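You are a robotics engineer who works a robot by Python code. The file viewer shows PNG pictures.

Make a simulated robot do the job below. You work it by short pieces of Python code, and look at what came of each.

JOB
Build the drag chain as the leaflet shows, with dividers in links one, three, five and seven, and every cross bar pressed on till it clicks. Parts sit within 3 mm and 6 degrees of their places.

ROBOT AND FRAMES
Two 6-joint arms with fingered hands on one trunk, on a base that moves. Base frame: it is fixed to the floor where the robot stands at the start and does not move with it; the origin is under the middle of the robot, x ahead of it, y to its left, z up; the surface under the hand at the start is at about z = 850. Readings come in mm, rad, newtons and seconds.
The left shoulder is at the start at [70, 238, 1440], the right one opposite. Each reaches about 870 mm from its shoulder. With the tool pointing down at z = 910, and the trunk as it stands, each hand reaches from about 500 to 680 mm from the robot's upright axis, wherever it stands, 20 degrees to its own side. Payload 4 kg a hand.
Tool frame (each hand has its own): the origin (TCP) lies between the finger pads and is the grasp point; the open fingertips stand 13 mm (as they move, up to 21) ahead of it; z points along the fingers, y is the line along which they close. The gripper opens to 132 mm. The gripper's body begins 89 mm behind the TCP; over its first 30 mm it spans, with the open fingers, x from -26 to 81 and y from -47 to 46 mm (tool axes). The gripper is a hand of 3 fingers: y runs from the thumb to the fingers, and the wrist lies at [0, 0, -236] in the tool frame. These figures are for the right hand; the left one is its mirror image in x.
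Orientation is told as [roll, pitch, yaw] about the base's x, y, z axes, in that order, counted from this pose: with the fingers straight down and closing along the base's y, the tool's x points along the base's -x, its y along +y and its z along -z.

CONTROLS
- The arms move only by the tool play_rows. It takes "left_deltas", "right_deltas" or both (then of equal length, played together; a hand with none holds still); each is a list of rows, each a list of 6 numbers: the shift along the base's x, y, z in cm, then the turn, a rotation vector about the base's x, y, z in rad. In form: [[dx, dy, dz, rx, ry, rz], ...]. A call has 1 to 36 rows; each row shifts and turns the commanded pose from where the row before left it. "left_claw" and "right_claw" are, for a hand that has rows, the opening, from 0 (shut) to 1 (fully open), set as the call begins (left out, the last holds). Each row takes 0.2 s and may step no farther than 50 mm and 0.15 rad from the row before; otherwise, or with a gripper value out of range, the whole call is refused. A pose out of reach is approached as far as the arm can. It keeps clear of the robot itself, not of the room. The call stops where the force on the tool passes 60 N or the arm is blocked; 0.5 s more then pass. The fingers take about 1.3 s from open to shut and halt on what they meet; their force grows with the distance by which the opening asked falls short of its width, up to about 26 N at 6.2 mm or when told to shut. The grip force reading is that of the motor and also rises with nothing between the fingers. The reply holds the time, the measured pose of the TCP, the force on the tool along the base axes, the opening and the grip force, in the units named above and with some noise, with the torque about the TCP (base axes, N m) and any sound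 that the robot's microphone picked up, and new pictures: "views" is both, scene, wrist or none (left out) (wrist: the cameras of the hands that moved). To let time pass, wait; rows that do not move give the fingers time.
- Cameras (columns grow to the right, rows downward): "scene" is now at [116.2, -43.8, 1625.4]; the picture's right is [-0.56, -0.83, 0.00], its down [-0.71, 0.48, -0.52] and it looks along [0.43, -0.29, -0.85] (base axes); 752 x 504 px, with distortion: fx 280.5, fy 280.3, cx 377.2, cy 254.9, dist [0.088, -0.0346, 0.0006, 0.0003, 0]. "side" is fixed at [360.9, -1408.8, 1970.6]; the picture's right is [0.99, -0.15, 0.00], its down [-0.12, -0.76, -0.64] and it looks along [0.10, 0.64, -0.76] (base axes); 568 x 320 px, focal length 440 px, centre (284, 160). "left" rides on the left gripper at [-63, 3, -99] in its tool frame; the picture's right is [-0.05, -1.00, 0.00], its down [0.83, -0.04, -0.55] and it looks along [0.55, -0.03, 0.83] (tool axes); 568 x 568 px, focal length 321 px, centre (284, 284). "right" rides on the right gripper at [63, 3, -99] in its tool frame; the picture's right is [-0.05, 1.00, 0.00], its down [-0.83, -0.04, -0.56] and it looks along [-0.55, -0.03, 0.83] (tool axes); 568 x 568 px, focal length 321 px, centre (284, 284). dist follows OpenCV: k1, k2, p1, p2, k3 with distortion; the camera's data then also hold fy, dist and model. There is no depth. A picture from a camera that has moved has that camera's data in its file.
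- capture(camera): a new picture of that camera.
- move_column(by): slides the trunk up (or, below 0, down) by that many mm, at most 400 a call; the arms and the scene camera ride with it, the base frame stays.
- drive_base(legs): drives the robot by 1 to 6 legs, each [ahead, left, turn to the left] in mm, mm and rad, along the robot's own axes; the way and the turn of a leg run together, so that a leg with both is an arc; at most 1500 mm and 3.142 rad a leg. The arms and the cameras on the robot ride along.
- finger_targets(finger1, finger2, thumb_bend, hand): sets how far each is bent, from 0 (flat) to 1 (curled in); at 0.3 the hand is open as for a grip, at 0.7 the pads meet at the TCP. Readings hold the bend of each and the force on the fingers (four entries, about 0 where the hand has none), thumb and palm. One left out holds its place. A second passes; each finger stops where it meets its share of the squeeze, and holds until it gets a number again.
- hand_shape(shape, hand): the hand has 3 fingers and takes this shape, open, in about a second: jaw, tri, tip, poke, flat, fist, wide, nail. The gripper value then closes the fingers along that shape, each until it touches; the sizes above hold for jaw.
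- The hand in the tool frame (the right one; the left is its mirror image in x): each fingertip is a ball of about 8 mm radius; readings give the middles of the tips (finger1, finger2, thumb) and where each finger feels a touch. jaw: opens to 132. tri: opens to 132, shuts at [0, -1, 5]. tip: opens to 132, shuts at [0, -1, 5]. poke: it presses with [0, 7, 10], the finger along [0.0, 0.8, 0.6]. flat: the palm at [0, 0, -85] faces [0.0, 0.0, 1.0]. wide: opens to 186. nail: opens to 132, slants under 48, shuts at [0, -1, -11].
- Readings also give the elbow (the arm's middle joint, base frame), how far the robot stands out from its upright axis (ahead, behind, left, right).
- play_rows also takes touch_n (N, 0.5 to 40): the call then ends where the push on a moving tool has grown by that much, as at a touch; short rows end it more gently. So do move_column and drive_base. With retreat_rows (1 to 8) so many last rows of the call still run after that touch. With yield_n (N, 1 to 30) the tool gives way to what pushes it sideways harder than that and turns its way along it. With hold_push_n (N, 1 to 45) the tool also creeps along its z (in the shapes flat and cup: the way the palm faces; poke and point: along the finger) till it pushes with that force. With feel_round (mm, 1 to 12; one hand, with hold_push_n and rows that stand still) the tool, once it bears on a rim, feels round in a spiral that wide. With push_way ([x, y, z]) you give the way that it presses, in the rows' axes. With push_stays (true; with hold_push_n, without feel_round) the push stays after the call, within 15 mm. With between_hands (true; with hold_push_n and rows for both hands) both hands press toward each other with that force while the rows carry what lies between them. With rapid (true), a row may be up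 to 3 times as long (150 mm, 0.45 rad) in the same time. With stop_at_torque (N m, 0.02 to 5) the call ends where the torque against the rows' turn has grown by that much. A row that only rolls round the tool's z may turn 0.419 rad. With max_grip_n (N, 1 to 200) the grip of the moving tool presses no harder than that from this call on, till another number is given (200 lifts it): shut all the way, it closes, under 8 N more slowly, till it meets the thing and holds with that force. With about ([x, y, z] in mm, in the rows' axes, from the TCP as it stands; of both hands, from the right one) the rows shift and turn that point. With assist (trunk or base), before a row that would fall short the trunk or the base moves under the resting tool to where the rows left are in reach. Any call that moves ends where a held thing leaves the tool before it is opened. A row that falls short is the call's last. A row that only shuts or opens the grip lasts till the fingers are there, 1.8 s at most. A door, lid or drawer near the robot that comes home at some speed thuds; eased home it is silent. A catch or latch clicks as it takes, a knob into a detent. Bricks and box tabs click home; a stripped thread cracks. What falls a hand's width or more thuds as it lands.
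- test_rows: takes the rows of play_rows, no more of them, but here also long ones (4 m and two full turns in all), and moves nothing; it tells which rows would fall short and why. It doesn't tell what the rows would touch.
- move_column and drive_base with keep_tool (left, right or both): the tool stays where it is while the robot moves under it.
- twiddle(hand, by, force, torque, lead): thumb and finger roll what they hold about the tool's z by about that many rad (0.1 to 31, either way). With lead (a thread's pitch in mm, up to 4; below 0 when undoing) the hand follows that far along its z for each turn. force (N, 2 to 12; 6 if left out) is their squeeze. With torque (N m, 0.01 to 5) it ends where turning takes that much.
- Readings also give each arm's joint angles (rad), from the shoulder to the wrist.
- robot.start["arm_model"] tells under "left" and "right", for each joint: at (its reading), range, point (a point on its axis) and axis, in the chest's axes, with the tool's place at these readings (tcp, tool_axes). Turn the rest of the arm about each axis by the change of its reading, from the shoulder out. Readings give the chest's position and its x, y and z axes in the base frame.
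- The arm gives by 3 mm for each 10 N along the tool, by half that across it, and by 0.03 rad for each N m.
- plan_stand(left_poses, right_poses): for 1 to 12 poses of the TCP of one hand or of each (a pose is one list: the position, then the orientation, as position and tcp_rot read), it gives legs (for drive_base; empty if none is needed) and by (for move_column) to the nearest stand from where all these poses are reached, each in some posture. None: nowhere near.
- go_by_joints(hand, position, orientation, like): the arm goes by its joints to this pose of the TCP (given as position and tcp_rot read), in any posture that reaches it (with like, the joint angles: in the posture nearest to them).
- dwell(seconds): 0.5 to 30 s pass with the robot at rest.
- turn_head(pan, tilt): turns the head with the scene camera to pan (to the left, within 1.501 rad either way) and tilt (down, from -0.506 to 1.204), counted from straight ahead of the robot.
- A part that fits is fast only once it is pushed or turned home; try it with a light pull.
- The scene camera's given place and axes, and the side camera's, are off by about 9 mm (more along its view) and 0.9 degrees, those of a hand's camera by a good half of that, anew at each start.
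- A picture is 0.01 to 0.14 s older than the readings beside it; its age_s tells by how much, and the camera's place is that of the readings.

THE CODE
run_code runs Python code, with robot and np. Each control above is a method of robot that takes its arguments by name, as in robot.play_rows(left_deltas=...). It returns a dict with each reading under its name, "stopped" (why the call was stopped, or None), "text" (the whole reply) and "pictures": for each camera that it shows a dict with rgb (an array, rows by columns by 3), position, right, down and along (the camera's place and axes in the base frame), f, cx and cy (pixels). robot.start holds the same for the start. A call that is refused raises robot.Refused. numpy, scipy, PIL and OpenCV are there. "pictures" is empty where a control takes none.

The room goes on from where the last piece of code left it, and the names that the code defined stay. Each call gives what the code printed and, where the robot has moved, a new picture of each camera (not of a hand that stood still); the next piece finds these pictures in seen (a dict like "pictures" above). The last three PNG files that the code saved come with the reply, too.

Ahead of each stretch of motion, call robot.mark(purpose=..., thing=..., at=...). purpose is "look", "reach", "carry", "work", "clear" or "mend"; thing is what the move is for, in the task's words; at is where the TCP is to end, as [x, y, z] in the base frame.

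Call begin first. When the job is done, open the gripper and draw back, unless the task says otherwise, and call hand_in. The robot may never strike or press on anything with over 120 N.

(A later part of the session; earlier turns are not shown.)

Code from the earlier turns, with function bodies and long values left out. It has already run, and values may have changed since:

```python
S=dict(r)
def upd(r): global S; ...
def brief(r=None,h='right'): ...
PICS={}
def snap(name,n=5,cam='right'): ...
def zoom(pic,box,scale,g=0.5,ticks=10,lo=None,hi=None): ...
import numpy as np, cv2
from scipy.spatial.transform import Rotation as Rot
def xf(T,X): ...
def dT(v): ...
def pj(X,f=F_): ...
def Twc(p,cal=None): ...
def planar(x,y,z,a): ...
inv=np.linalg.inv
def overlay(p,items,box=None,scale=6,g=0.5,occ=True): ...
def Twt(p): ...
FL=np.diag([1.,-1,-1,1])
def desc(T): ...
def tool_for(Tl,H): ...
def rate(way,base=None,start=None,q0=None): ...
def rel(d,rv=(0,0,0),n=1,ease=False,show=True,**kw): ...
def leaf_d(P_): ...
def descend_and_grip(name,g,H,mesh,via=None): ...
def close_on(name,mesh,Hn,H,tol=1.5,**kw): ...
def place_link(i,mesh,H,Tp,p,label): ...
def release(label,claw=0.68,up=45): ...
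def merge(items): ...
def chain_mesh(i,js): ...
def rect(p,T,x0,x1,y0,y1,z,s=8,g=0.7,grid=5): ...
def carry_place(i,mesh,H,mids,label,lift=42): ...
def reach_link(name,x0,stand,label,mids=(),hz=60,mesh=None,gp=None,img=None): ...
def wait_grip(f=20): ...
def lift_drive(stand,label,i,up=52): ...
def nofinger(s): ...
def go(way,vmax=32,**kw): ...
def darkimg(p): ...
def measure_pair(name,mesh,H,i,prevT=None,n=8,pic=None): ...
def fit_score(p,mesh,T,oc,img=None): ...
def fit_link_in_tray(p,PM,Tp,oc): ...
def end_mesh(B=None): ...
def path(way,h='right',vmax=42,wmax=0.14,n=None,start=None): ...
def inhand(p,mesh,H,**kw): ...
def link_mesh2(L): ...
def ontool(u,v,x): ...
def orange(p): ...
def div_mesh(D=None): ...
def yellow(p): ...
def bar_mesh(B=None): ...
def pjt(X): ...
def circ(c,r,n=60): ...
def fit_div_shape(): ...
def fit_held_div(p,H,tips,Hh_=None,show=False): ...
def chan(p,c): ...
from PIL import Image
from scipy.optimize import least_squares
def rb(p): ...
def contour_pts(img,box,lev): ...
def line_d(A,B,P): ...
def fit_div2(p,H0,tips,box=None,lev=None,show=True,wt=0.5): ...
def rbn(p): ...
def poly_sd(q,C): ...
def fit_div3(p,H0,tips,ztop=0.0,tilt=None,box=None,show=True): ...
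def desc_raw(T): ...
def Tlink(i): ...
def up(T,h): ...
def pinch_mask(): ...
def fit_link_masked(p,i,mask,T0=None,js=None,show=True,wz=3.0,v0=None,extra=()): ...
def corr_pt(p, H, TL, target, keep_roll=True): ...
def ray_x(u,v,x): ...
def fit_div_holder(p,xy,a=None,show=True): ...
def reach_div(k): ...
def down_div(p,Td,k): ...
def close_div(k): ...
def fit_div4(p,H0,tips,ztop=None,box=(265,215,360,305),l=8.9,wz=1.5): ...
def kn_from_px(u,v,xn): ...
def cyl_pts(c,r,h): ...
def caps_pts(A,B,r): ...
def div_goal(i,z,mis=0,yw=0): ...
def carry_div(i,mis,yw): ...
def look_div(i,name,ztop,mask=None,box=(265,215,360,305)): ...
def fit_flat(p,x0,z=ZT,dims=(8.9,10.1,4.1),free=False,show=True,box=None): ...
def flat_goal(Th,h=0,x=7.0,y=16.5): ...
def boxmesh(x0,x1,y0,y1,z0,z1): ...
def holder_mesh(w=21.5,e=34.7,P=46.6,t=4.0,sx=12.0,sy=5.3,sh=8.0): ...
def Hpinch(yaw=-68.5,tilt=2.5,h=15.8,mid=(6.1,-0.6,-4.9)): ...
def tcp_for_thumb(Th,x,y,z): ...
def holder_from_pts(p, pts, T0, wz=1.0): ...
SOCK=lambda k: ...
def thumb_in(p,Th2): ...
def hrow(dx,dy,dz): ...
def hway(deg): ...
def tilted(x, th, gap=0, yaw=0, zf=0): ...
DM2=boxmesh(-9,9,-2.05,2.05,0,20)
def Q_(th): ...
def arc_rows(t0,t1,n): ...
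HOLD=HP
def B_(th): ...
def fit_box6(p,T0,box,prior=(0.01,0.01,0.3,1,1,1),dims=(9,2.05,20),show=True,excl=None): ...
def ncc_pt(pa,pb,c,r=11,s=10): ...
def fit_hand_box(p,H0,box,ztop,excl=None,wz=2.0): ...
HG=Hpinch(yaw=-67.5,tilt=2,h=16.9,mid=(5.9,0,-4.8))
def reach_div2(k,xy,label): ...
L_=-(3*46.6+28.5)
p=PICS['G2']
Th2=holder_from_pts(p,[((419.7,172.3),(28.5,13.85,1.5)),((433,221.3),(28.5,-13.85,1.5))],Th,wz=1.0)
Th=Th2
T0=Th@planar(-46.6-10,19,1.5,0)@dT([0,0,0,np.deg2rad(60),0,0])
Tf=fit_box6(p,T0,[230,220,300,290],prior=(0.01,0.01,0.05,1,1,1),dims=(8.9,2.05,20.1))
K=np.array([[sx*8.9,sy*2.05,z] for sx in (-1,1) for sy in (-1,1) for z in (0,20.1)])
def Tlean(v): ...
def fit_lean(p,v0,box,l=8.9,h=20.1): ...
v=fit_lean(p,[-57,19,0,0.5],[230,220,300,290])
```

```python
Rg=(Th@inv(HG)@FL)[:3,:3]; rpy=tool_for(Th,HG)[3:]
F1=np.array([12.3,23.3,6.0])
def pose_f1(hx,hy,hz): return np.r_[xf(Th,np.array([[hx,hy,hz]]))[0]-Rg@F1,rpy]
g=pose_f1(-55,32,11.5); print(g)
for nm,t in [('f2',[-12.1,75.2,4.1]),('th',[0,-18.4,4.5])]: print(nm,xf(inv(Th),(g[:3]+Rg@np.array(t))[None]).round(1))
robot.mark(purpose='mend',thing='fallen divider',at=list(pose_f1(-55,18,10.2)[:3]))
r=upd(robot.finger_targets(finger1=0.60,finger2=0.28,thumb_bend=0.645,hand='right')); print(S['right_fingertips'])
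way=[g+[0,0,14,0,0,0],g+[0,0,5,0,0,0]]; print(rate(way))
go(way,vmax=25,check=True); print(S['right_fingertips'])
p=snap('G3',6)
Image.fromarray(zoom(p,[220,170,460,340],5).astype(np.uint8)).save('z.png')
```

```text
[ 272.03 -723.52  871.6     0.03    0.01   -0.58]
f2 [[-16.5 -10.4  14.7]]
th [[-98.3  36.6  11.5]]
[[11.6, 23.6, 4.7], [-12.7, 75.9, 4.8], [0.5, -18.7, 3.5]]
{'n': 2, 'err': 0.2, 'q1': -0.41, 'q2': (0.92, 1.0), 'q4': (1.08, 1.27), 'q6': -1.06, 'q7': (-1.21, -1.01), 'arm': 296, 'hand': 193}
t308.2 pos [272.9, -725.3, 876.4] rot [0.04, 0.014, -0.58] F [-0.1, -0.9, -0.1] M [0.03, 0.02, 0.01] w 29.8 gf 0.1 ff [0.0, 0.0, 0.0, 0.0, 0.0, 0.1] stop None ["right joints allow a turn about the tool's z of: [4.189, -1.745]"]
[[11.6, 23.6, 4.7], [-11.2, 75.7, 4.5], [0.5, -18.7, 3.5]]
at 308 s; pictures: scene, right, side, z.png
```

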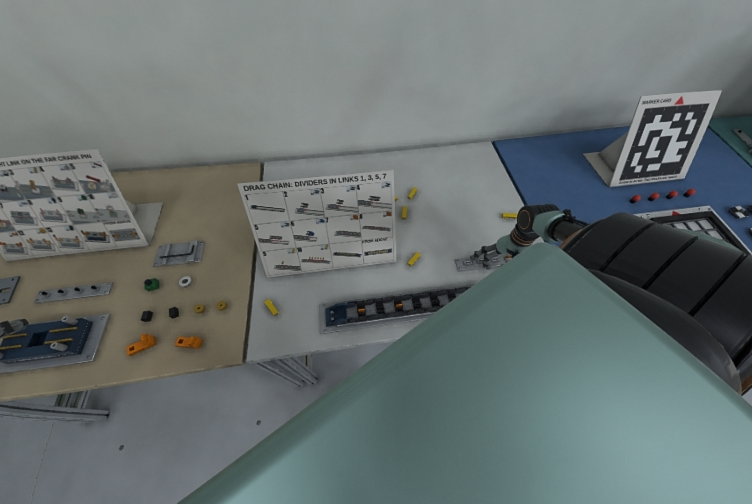

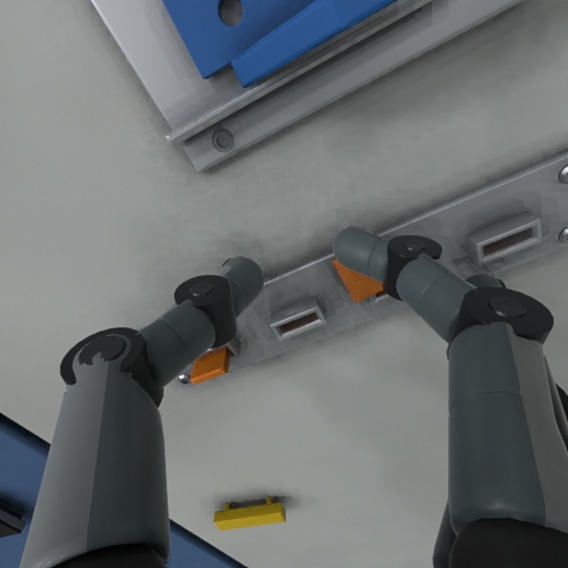

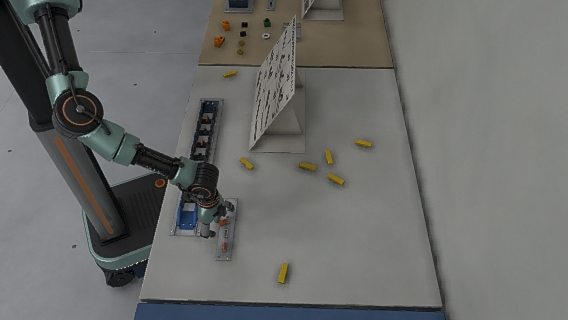

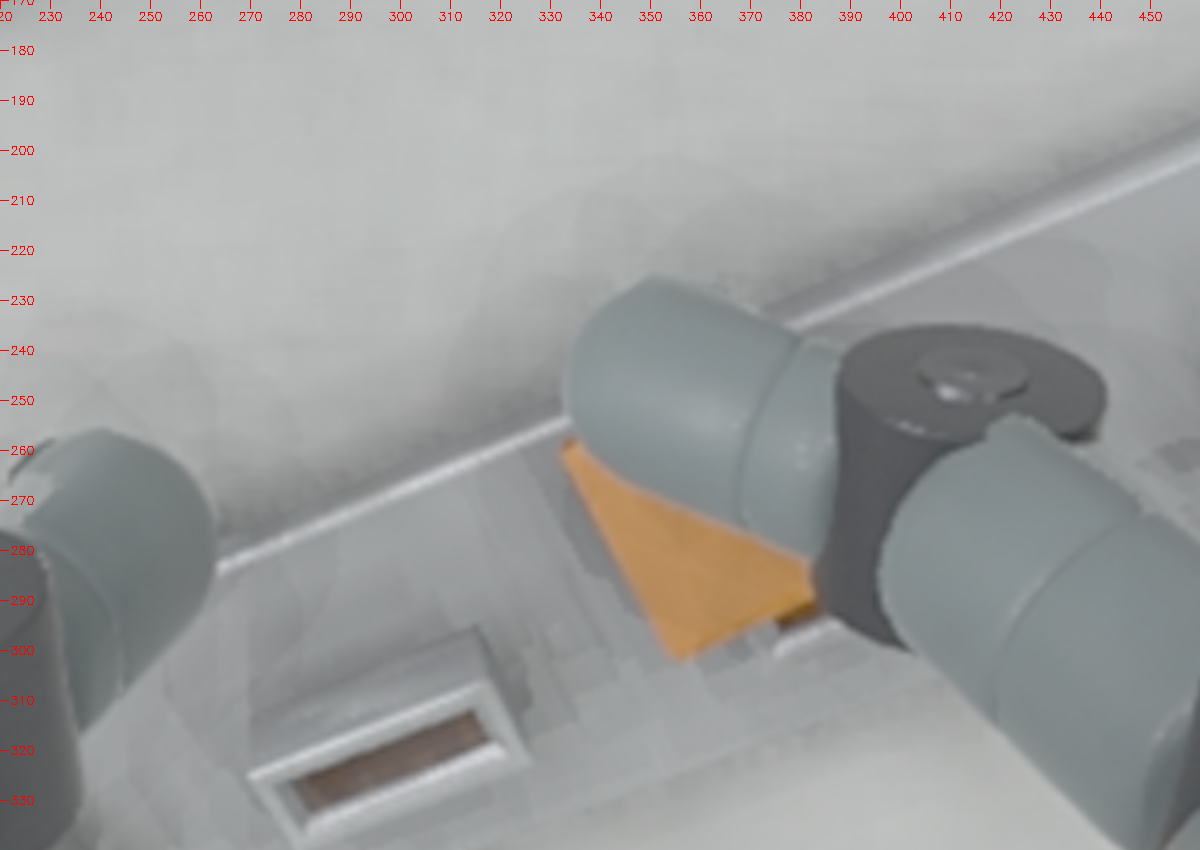

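```python
p=PICS['G3']
Image.fromarray(np.hstack([zoom(p,[260,290,340,350],8,0.8),zoom(p,[465,205,545,265],8,0.8),zoom(p,[165,350,205,410],8,0.8)]).astype(np.uint8)).save('z2.png')
Image.fromarray(overlay(p,[(DM2,Tlean(v)),(HOLD,Th)],box=[150,140,568,400],scale=3.5,occ=False).astype(np.uint8)).save('z.png')
```

```text
at 308 s; pictures: z2.png, z.png
```

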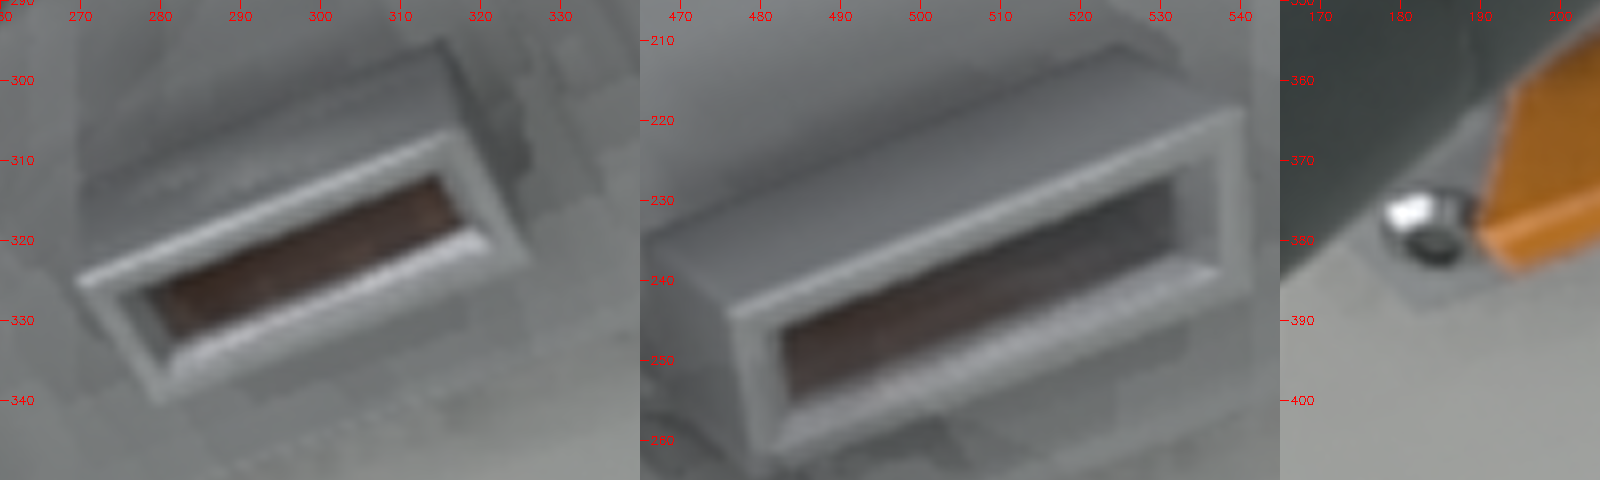

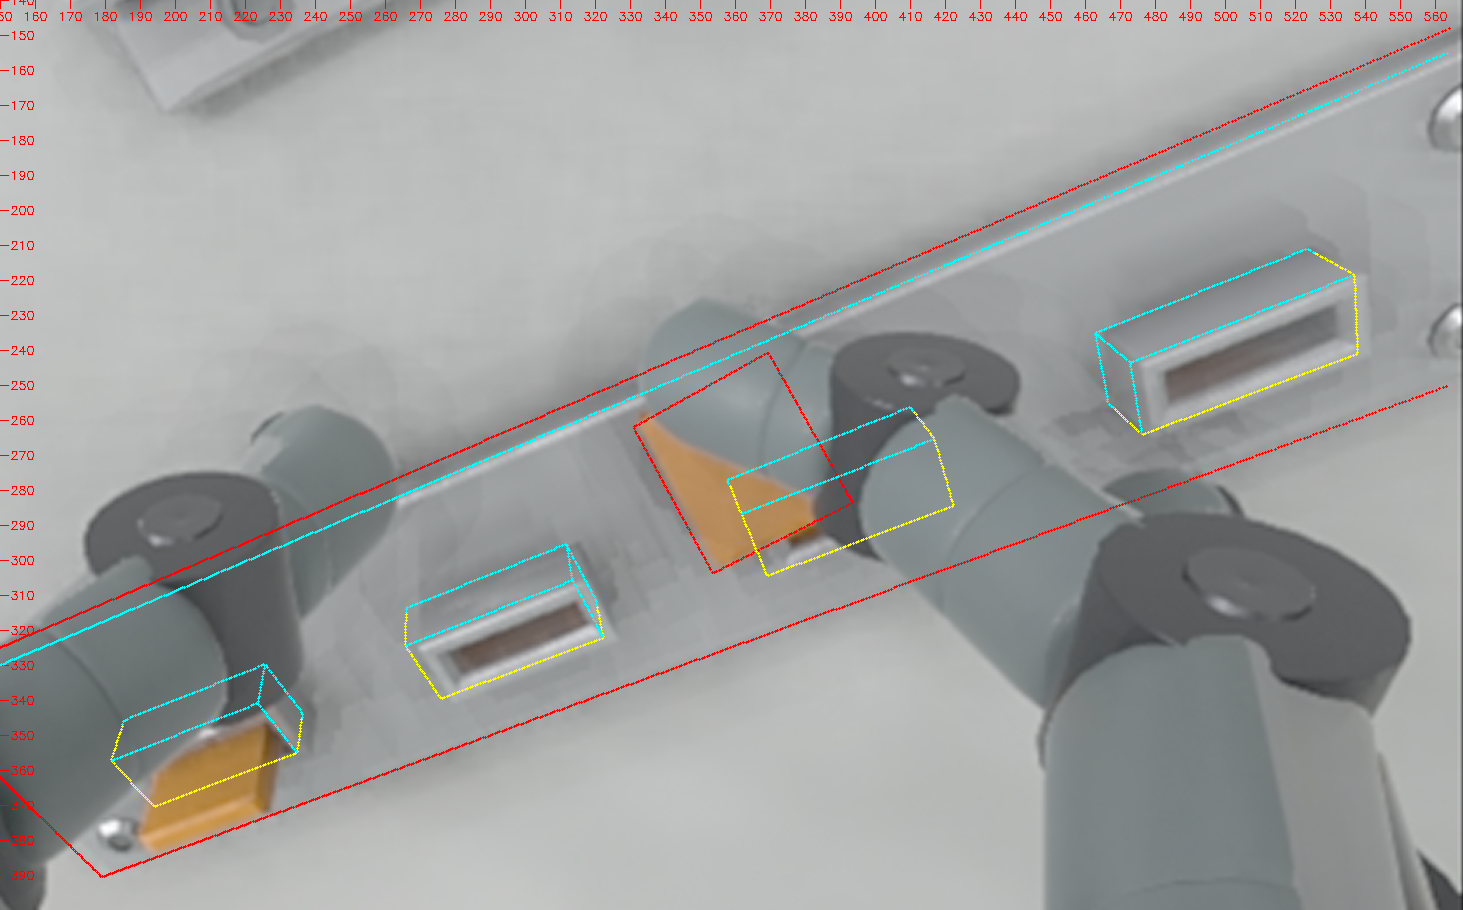

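```python
p=PICS['G3']
pts=[((269.2,324.8),(-105.2,5.3,8)),((316.7,305.5),(-81.2,5.3,8)),((326.2,322.6),(-81.2,-5.3,8)),((279.6,340.3),(-105.2,-5.3,8)),
     ((475.8,243.3),(-12,5.3,8)),((540.8,218),(12,5.3,8)),((541.5,241),(12,-5.3,8)),((479.3,264),(-12,-5.3,8)),((183.8,379.5),(L_,-13.85,1.5))]
Th3=holder_from_pts(p,pts,Th,wz=0.1)
def tip_in(p,T,t): return xf(inv(T)@Twt(p),np.array([t],float))[0].round(1)
print(tip_in(p,Th3,F1))
# the same for the picture that the lean was fitted in
p2=PICS['G2']
pts2=[((196.2,302),(-105.2,5.3,8)),((233.7,284.5),(-81.2,5.3,8)),((243,299),(-81.2,-5.3,8)),((207.6,315),(-105.2,-5.3,8)),((419.7,172.3),(28.5,13.85,1.5)),((433,221.3),(28.5,-13.85,1.5)),((310.7,248.7),(-34.6,5.3,8)),((318.7,265.5),(-34.6,-5.3,8)),((279,282.5),(-58.6,-5.3,8))]
Th=holder_from_pts(p2,pts2,Th,wz=0.1); v=fit_lean(p2,v,[230,220,300,290])
Th=Th3
Image.fromarray(overlay(p,[(DM2,Tlean(v)),(HOLD,Th)],box=[300,210,440,320],scale=8,occ=False).astype(np.uint8)).save('z.png')
```

```text
holder [ 1.41 -0.8  -0.24  0.  ] [ 0.2 -0.3  0.5  0.3 -0.4 -0.5 -0.2 -0.7  0.5  0.2 -0.4  0.4 -0.3 -0.2  0.3  0.  -0.3  0.9 -0.   0.4]
[-57.9  32.2  15.7]
holder [ 0.48 -0.92 -0.79  0.  ] [ 0.8 -0.4 -0.5  0.2  0.1 -0.3  0.1 -0.3  0.7  0.8  0.7  0.2 -0.8  0.2 -0.5 -0.8 -0.6  0.2 -0.1  0.8]
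lean [-57.9  19.6] [ 7.5 35.7] rms 0.57
[[-66.7, 18.5, -0.0], [-64.6, 2.3, 11.7], [-67.0, 20.9, 3.3], [-64.9, 4.7, 15.1], [-49.1, 20.8, -0.0], [-47.0, 4.6, 11.7], [-49.4, 23.2, 3.3], [-47.3, 7.0, 15.1]]
at 308 s; pictures: z.png
```

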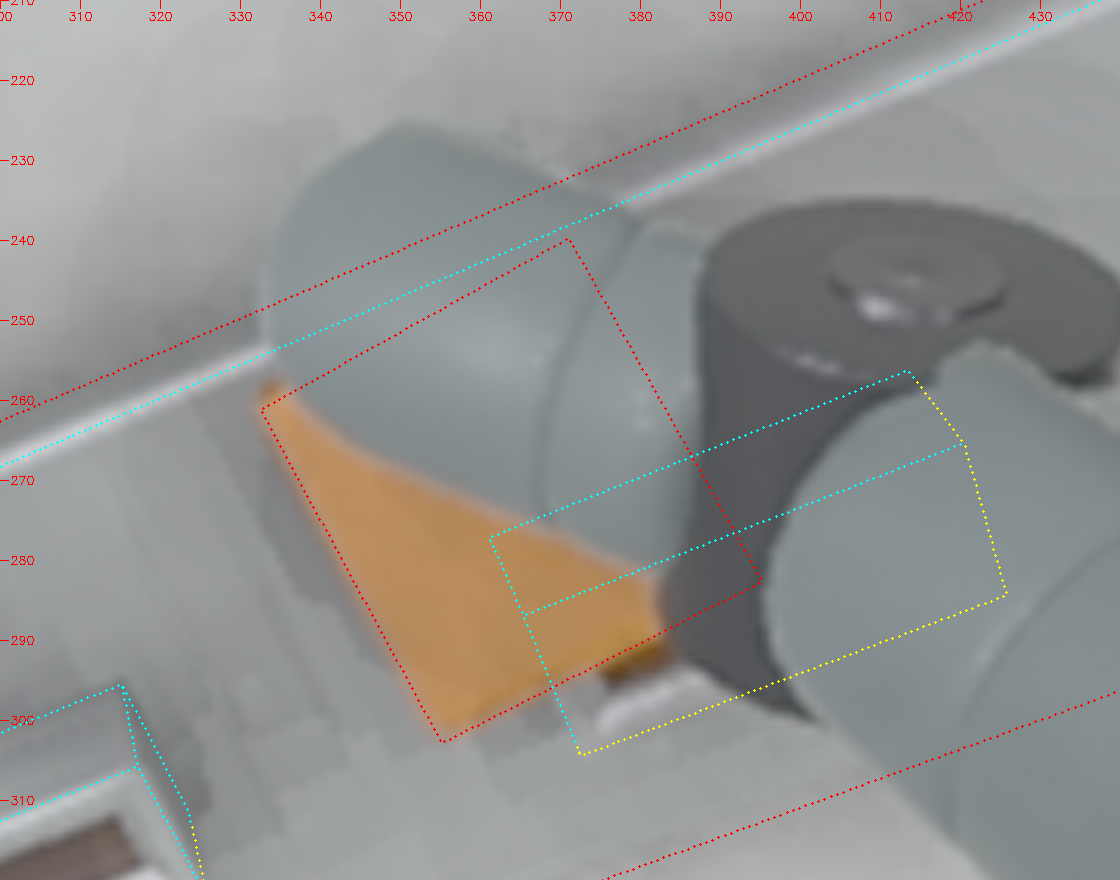

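```python
def hmove(p,T,tip,target,rvh=(0,0,0)):
    # shift of the TCP and turn, so that 'tip' (tool frame) comes to 'target' (frame T) with the turn rvh (axes of T)
    Tn=Twt(p); rv=T[:3,:3]@np.array(rvh,float); R2=Rot.from_rotvec(rv).as_matrix()@Tn[:3,:3]
    return xf(T,np.array([target],float))[0]-R2@np.array(tip)-Tn[:3,3],rv
d,rv=hmove(PICS['G3'],Th,F1,[-55,30.5,10.2],[np.deg2rad(-12),np.deg2rad(4),0]); print(d,rv)
rel(d,rv,n=3,touch_n=2)
p=snap('G4',5)
def refit_holder(p,T0,wz=0.1,excl=None):
    pass
Image.fromarray(overlay(p,[(DM2,Tlean(v)),(HOLD,Th)],box=[240,190,560,370],scale=4.5,occ=False).astype(np.uint8)).save('z.png')
print(tip_in(p,Th,F1))
```

```text
[ 1.07  3.21 -3.3 ] [-0.11 -0.19  0.  ]
t309.2 pos [273.6, -720.3, 872.9] rot [0.048, -0.212, -0.579] F [-0.2, -0.5, -0.1] M [-0.03, 0.0, 0.0] w 29.8 gf 0.1 ff [0.0, 0.1, 0.0, 0.0, 0.0, 0.0] stop None ["right joints allow a turn about the tool's z of: [3.84, -2.094]"]
[-54.7  30.1  11. ]
at 309 s; pictures: scene, right, side, z.png
```

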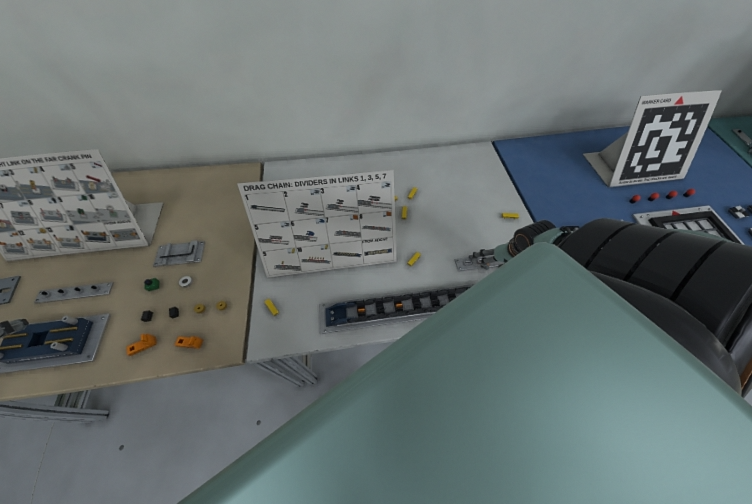

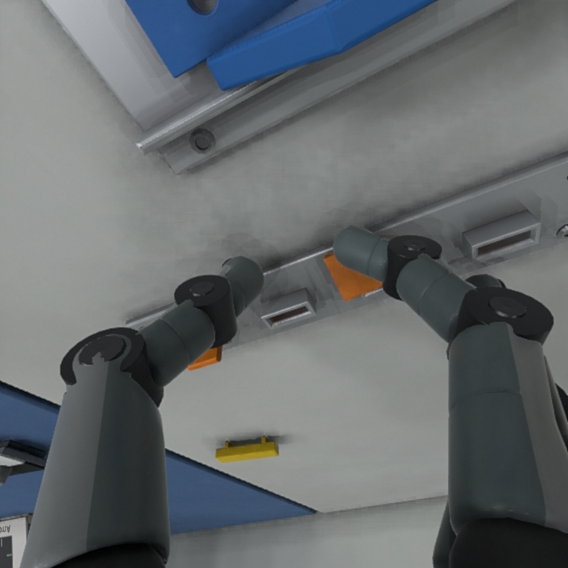

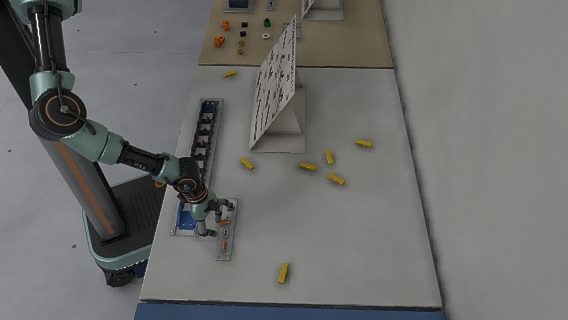

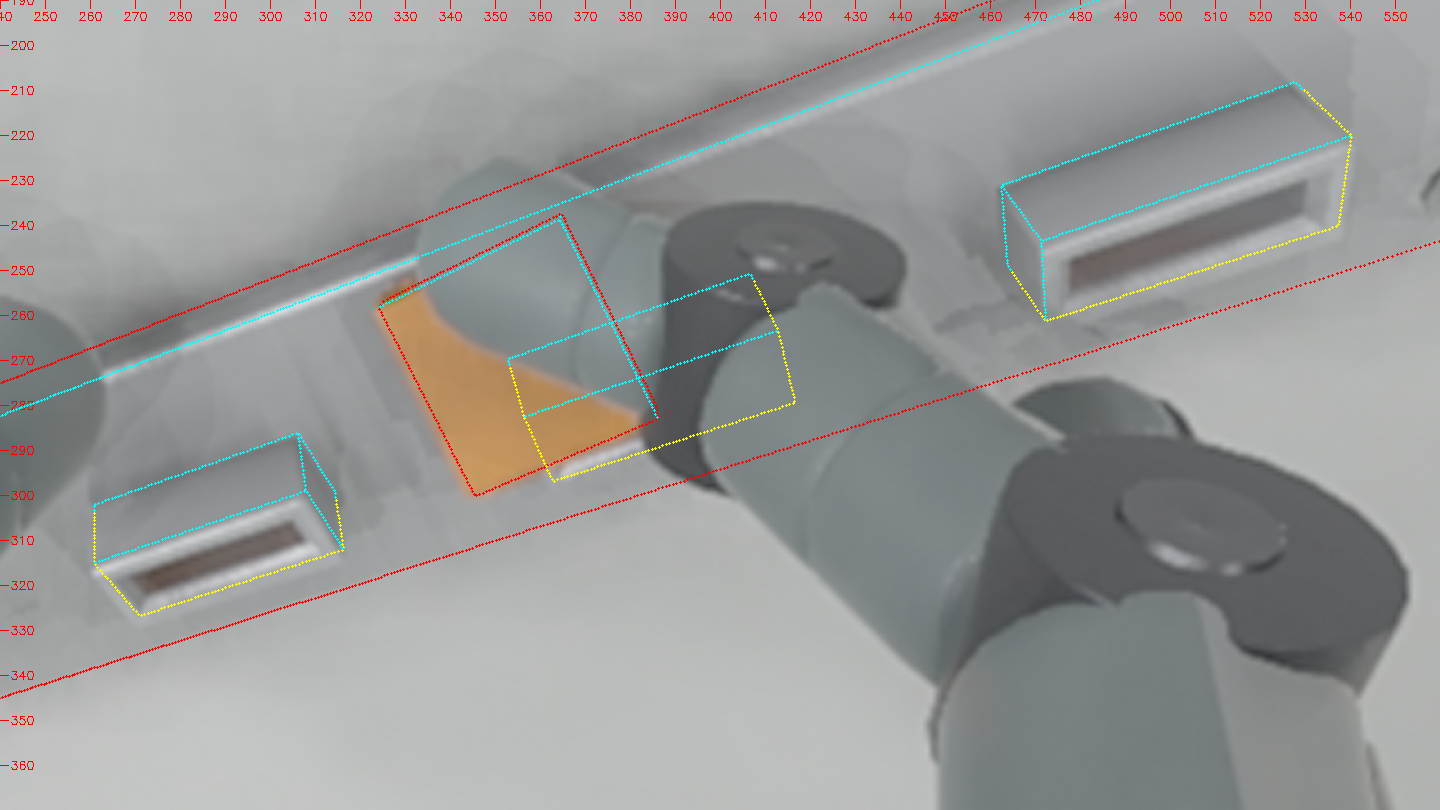

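```python
r=upd(robot.play_rows(right_deltas=[hrow(-0.1,-2.4,0)]*3,touch_n=2)); brief(); print(S.get('right_touch'))
p=snap('G5',5)
Image.fromarray(overlay(p,[(HOLD,Th)],box=[240,190,560,370],scale=4.5,occ=False).astype(np.uint8)).save('z.png')
print(tip_in(p,Th,F1))
```

```text
t310.4 pos [281.3, -721.9, 872.5] rot [0.048, -0.21, -0.581] F [0.2, -0.2, 0.4] M [-0.02, 0.0, -0.01] w 29.8 gf 0.1 ff [0.0, 0.0, 0.1, 0.0, 0.0, 0.0] stop None ["right joints allow a turn about the tool's z of: [3.84, -1.92]"]
None
[-54.3  22.6   9.6]
at 310 s; pictures: scene, right, side, z.png
```

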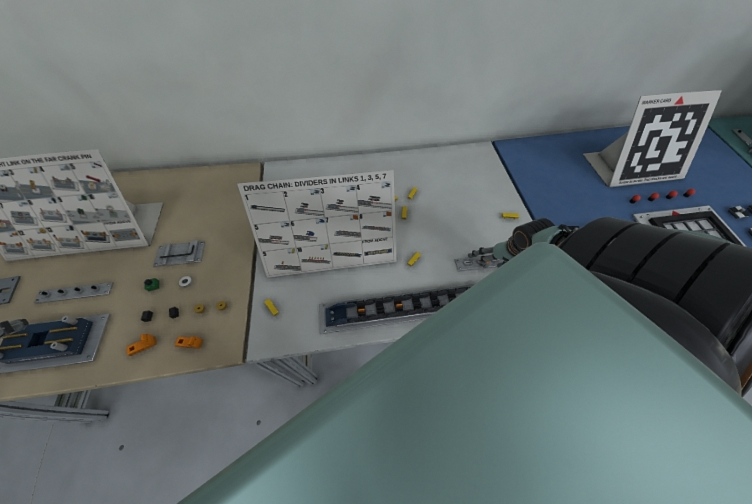

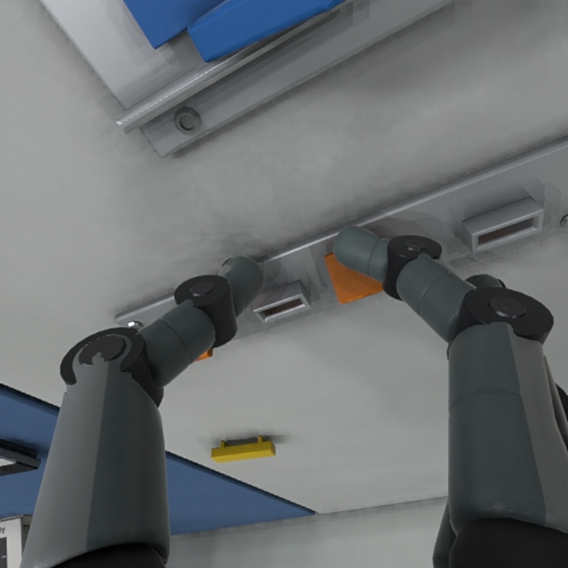

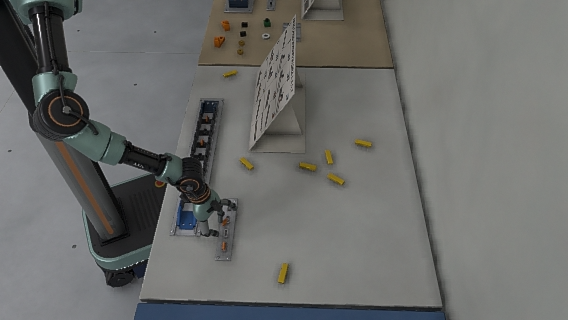

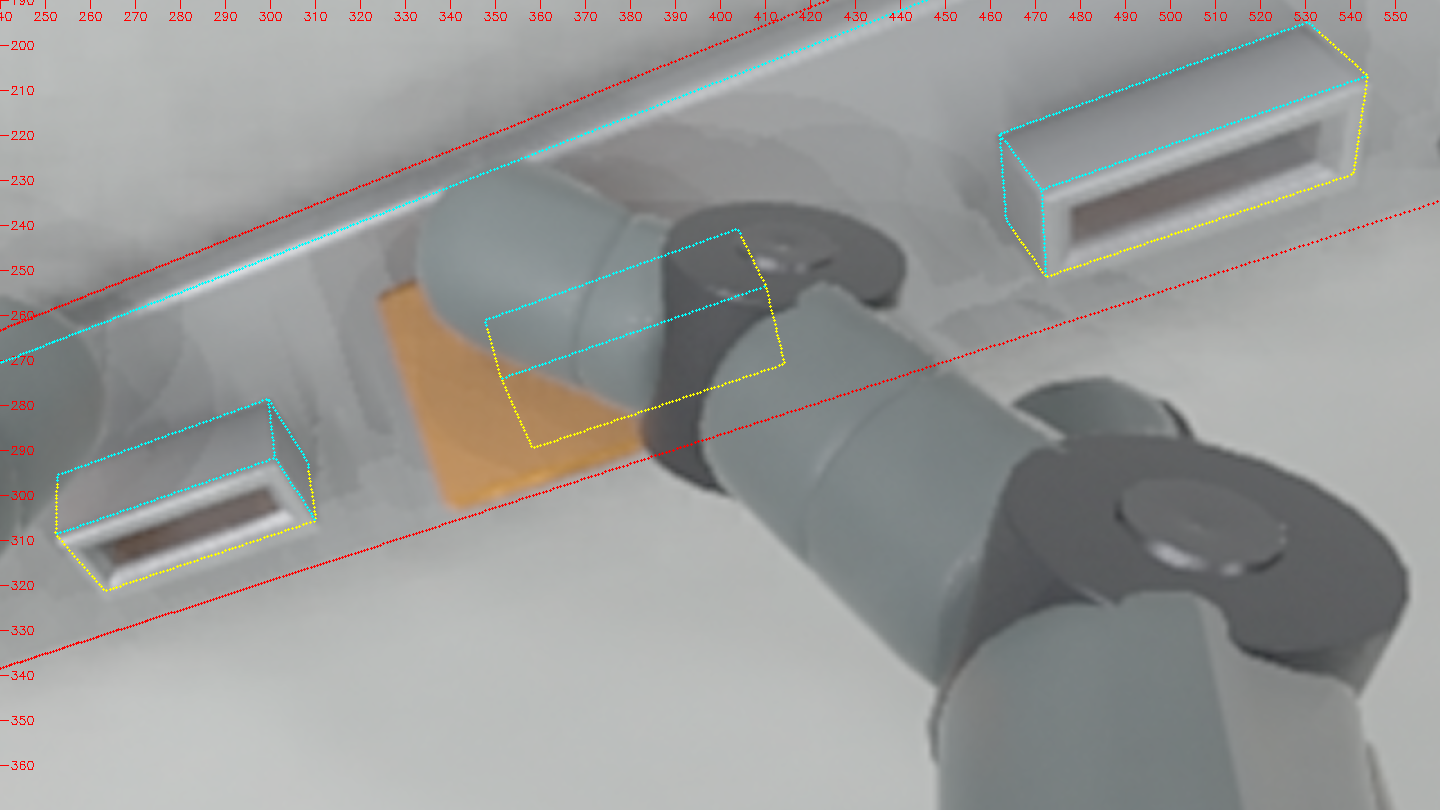

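```python
from scipy.ndimage import map_coordinates as mc
def free_contour(p,box):
    a=np.array(p.get('f32',p['rgb']),np.float32); d=rb(p)
    sub_=d[box[1]:box[3],box[0]:box[2]]; lev=(np.percentile(sub_,92)+np.percentile(sub_,20))*0.45
    C=contour_pts(d,box,lev)[::4]; cen=C.mean(0); tg=np.roll(C,-3,0)-np.roll(C,3,0); n=np.c_[tg[:,1],-tg[:,0]]; n/=np.linalg.norm(n,axis=1)[:,None]; n*=np.sign(((C-cen)*n).sum(1).mean())
    o_=C+n*3.5; G=mc(a[...,1],[o_[:,1],o_[:,0]],order=1); gr=mc(a[...,1]-a[...,0],[o_[:,1],o_[:,0]],order=1)/np.maximum(20,G)
    hull=cv2.convexHull(C.astype(np.float32)); dh=np.array([cv2.pointPolygonTest(hull,(float(x),float(y)),True) for x,y in C])
    return C,(gr<=0.07)&(dh<0.5)&(G>62)
def fit_lean2(p,v0,box,contact=1.0,l=8.9,h=20.1):
    C,free=free_contour(p,box)
    K=np.array([[sx*l,sy*2.05,z] for sx in (-1,1) for sy in (-1,1) for z in (0,h)]); Tcw=inv(Twc(p)); v=np.array(v0,float)
    for fs in (3,1,0.4):
        def f(v):
            r=poly_sd(pj(xf(Tcw@Tlean(v),K)),C)+0.1; r=np.where(free,r,np.maximum(r,0))
            e=xf(inv(Tlean(v))@Th,np.array([[-58.6,5.3,8],[-48,5.3,8]]))[:,1].max()+2.05
            return np.r_[np.sign(r)*fs*np.sqrt(np.log1p((r/fs)**2)),e*contact]
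        o=least_squares(f,v,x_scale=[1,1,.03,.03]); v=o.x
    print('lean',v[:2].round(1),np.rad2deg(v[2:]).round(1),'rms',np.sqrt(np.mean(o.fun[:-1][free]**2)).round(2),'gap',(-o.fun[-1]/contact).round(1),free.sum())
    return v
p=PICS['G5']
for c in (0.05,3): v5=fit_lean2(p,[-56,13,0.05,0.85],[315,240,395,315],contact=c)
Image.fromarray(overlay(p,[(DM2,Tlean(v5))],box=[300,220,420,320],scale=8,occ=False).astype(np.uint8)).save('z.png')
```

```text
lean [-57.9  10.1] [ 1.1 60.6] rms 0.27 gap 0.2 197
lean [-57.9  10.2] [ 0.9 59.3] rms 0.27 gap 0.1 197
at 310 s; pictures: z.png
```

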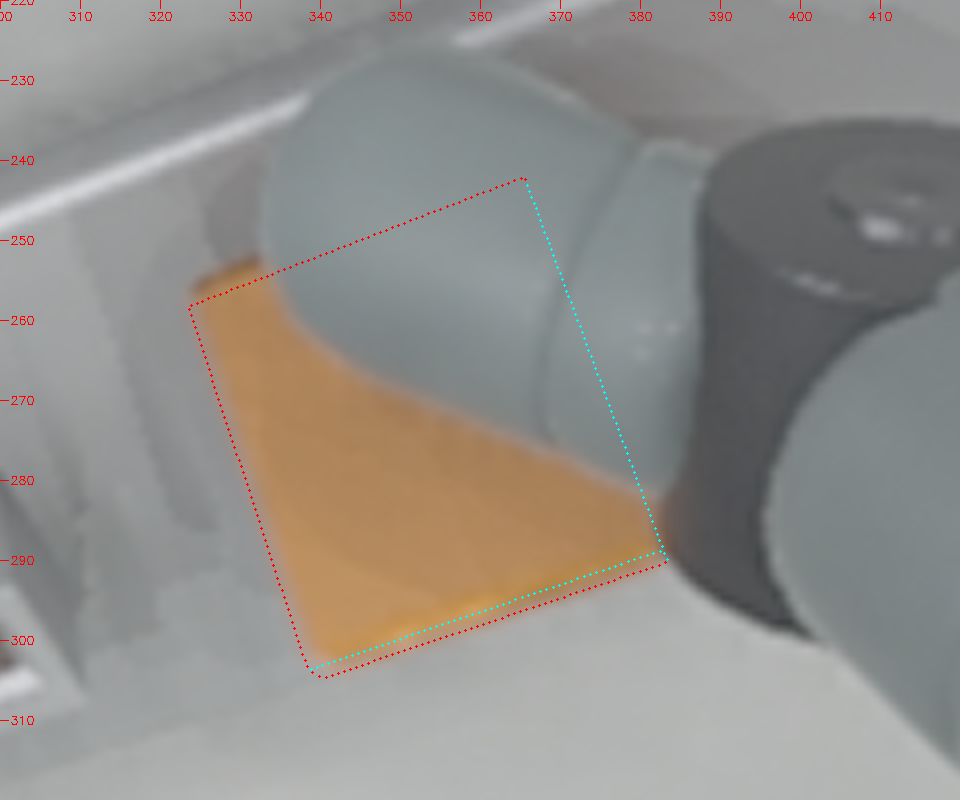

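```python
r=upd(robot.play_rows(right_deltas=[hrow(0,-1.4,0)]*3,touch_n=1.5)); brief(); print(S.get('right_touch'))
p=snap('G6',5); print(tip_in(p,Th,F1))
for c in (0.05,3): v6=fit_lean2(p,[-57.5,7,0.0,1.3],[315,235,395,315],contact=c)
Image.fromarray(overlay(p,[(DM2,Tlean(v6)),(HOLD,Th)],box=[240,190,560,370],scale=4.5,occ=False).astype(np.uint8)).save('z2.png')
Image.fromarray(overlay(p,[(DM2,Tlean(v6))],box=[300,220,420,320],scale=8,occ=False).astype(np.uint8)).save('z.png')
```

```text
t311.4 pos [284.8, -723.3, 871.7] rot [0.048, -0.21, -0.581] F [-0.1, 0.4, -0.2] M [0.01, 0.02, 0.0] w 29.6 gf 0.5 ff [0.8, 0.0, 0.1, 0.0, 0.1, 0.0] stop None ["right joints allow a turn about the tool's z of: [3.84, -1.92]"]
[[6.2, 30.3, 8.1], None, None]
[-54.6  18.4  10.5]
lean [-58.5   4.9] [-0.5 81.7] rms 0.13 gap -1.7 190
lean [-58.4   5.3] [ 0.  80.1] rms 0.19 gap -1.3 190
at 311 s; pictures: scene, right, side, z2.png, z.png
```

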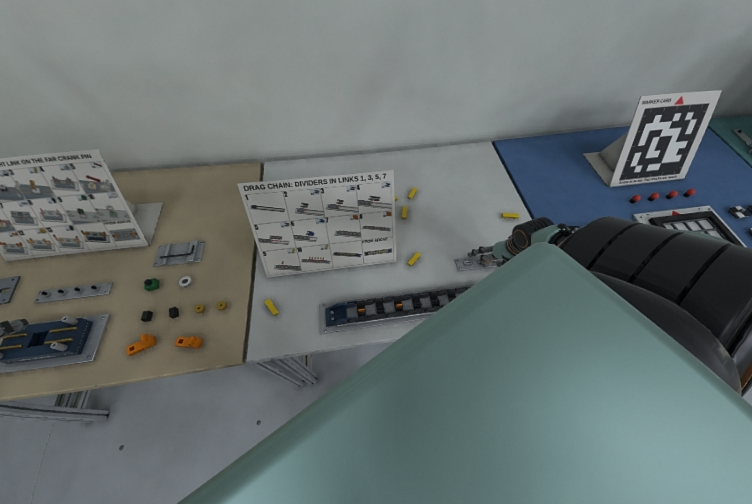

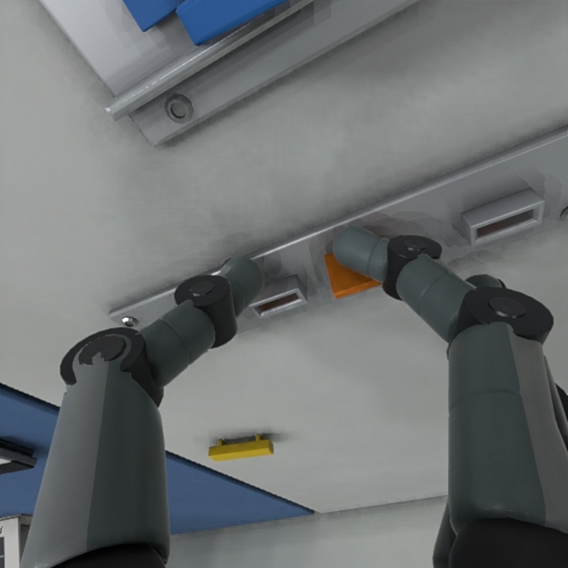

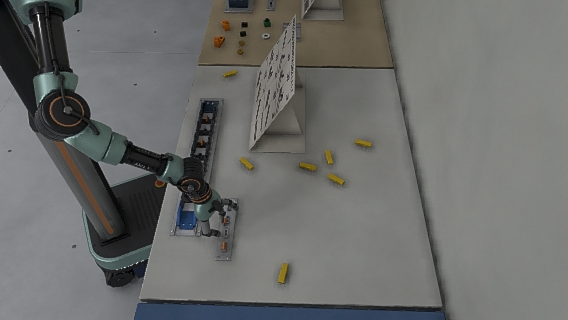

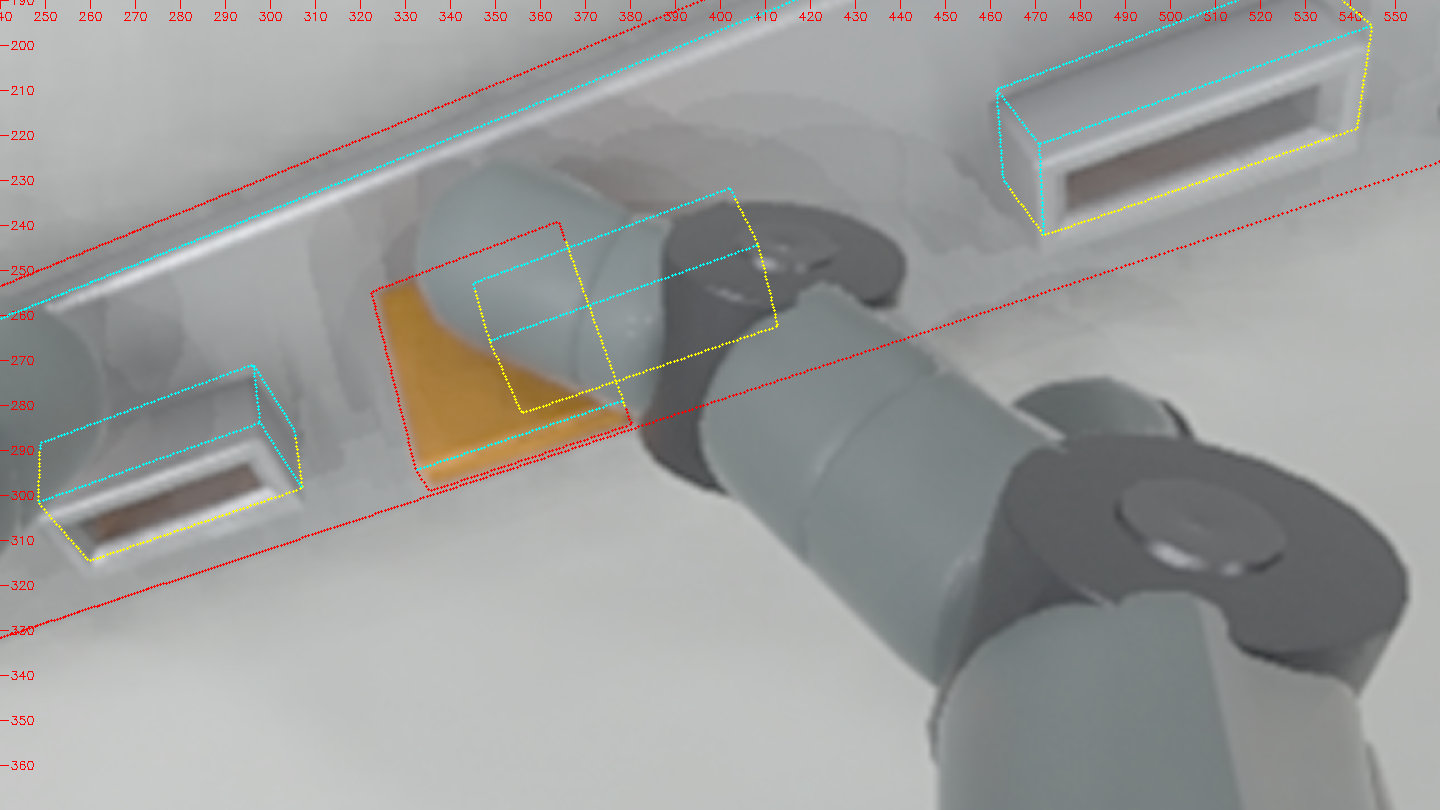

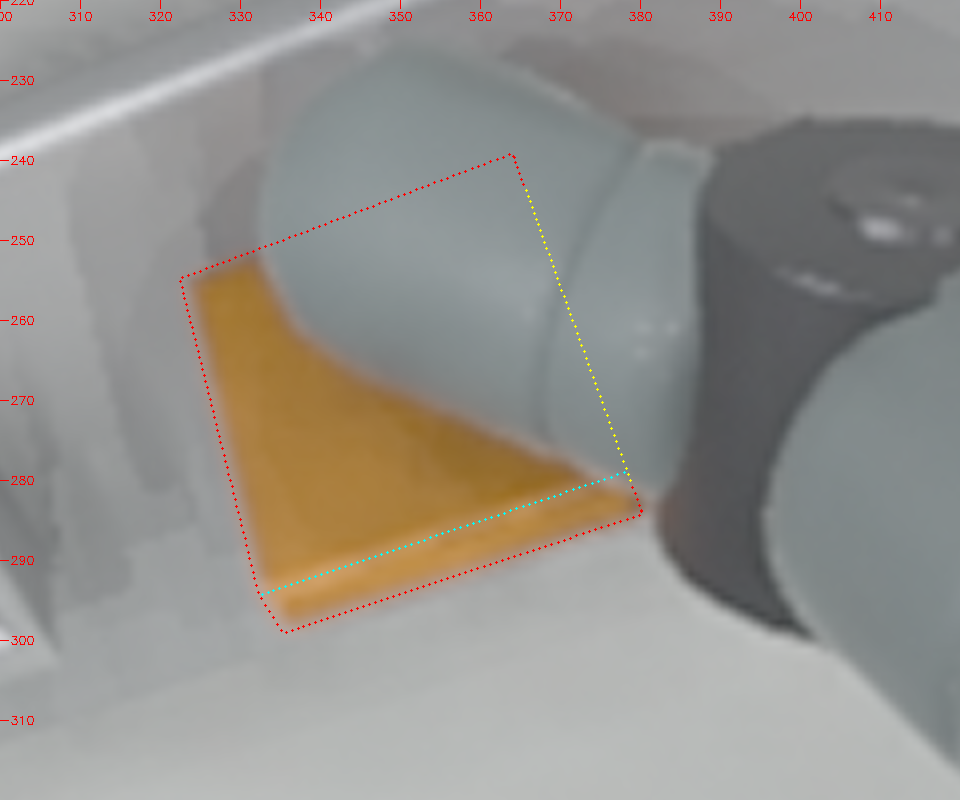

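```python
r=upd(robot.play_rows(right_deltas=[hrow(0,0.5,0),hrow(0,0.7,0),hrow(0,1.3,0.3),hrow(0.5,2.0,1.0)])); brief()
p=snap('G7',5); print(tip_in(p,Th,F1))
for c in (0.05,): v7=fit_lean2(p,[-58.4,5.5,0.0,1.5],[315,235,395,320],contact=c)
Image.fromarray(overlay(p,[(DM2,Tlean(v7)),(HOLD,Th)],box=[240,190,560,370],scale=4.5,occ=False).astype(np.uint8)).save('z2.png')
```

```text
t312.6 pos [280.2, -721.2, 873.5] rot [0.048, -0.21, -0.581] F [-1.0, 0.9, -0.4] M [0.01, -0.01, 0.02] w 30.9 gf 0.1 ff [0.0, 0.1, 0.1, 0.0, 0.0, 0.1] stop None ["right joints allow a turn about the tool's z of: [3.84, -1.92]"]
[-53.9  23.3  11.3]
lean [-57.8   6.7] [ 0.6 80.5] rms 0.16 gap 0.1 190
at 313 s; pictures: scene, right, side, z2.png
```

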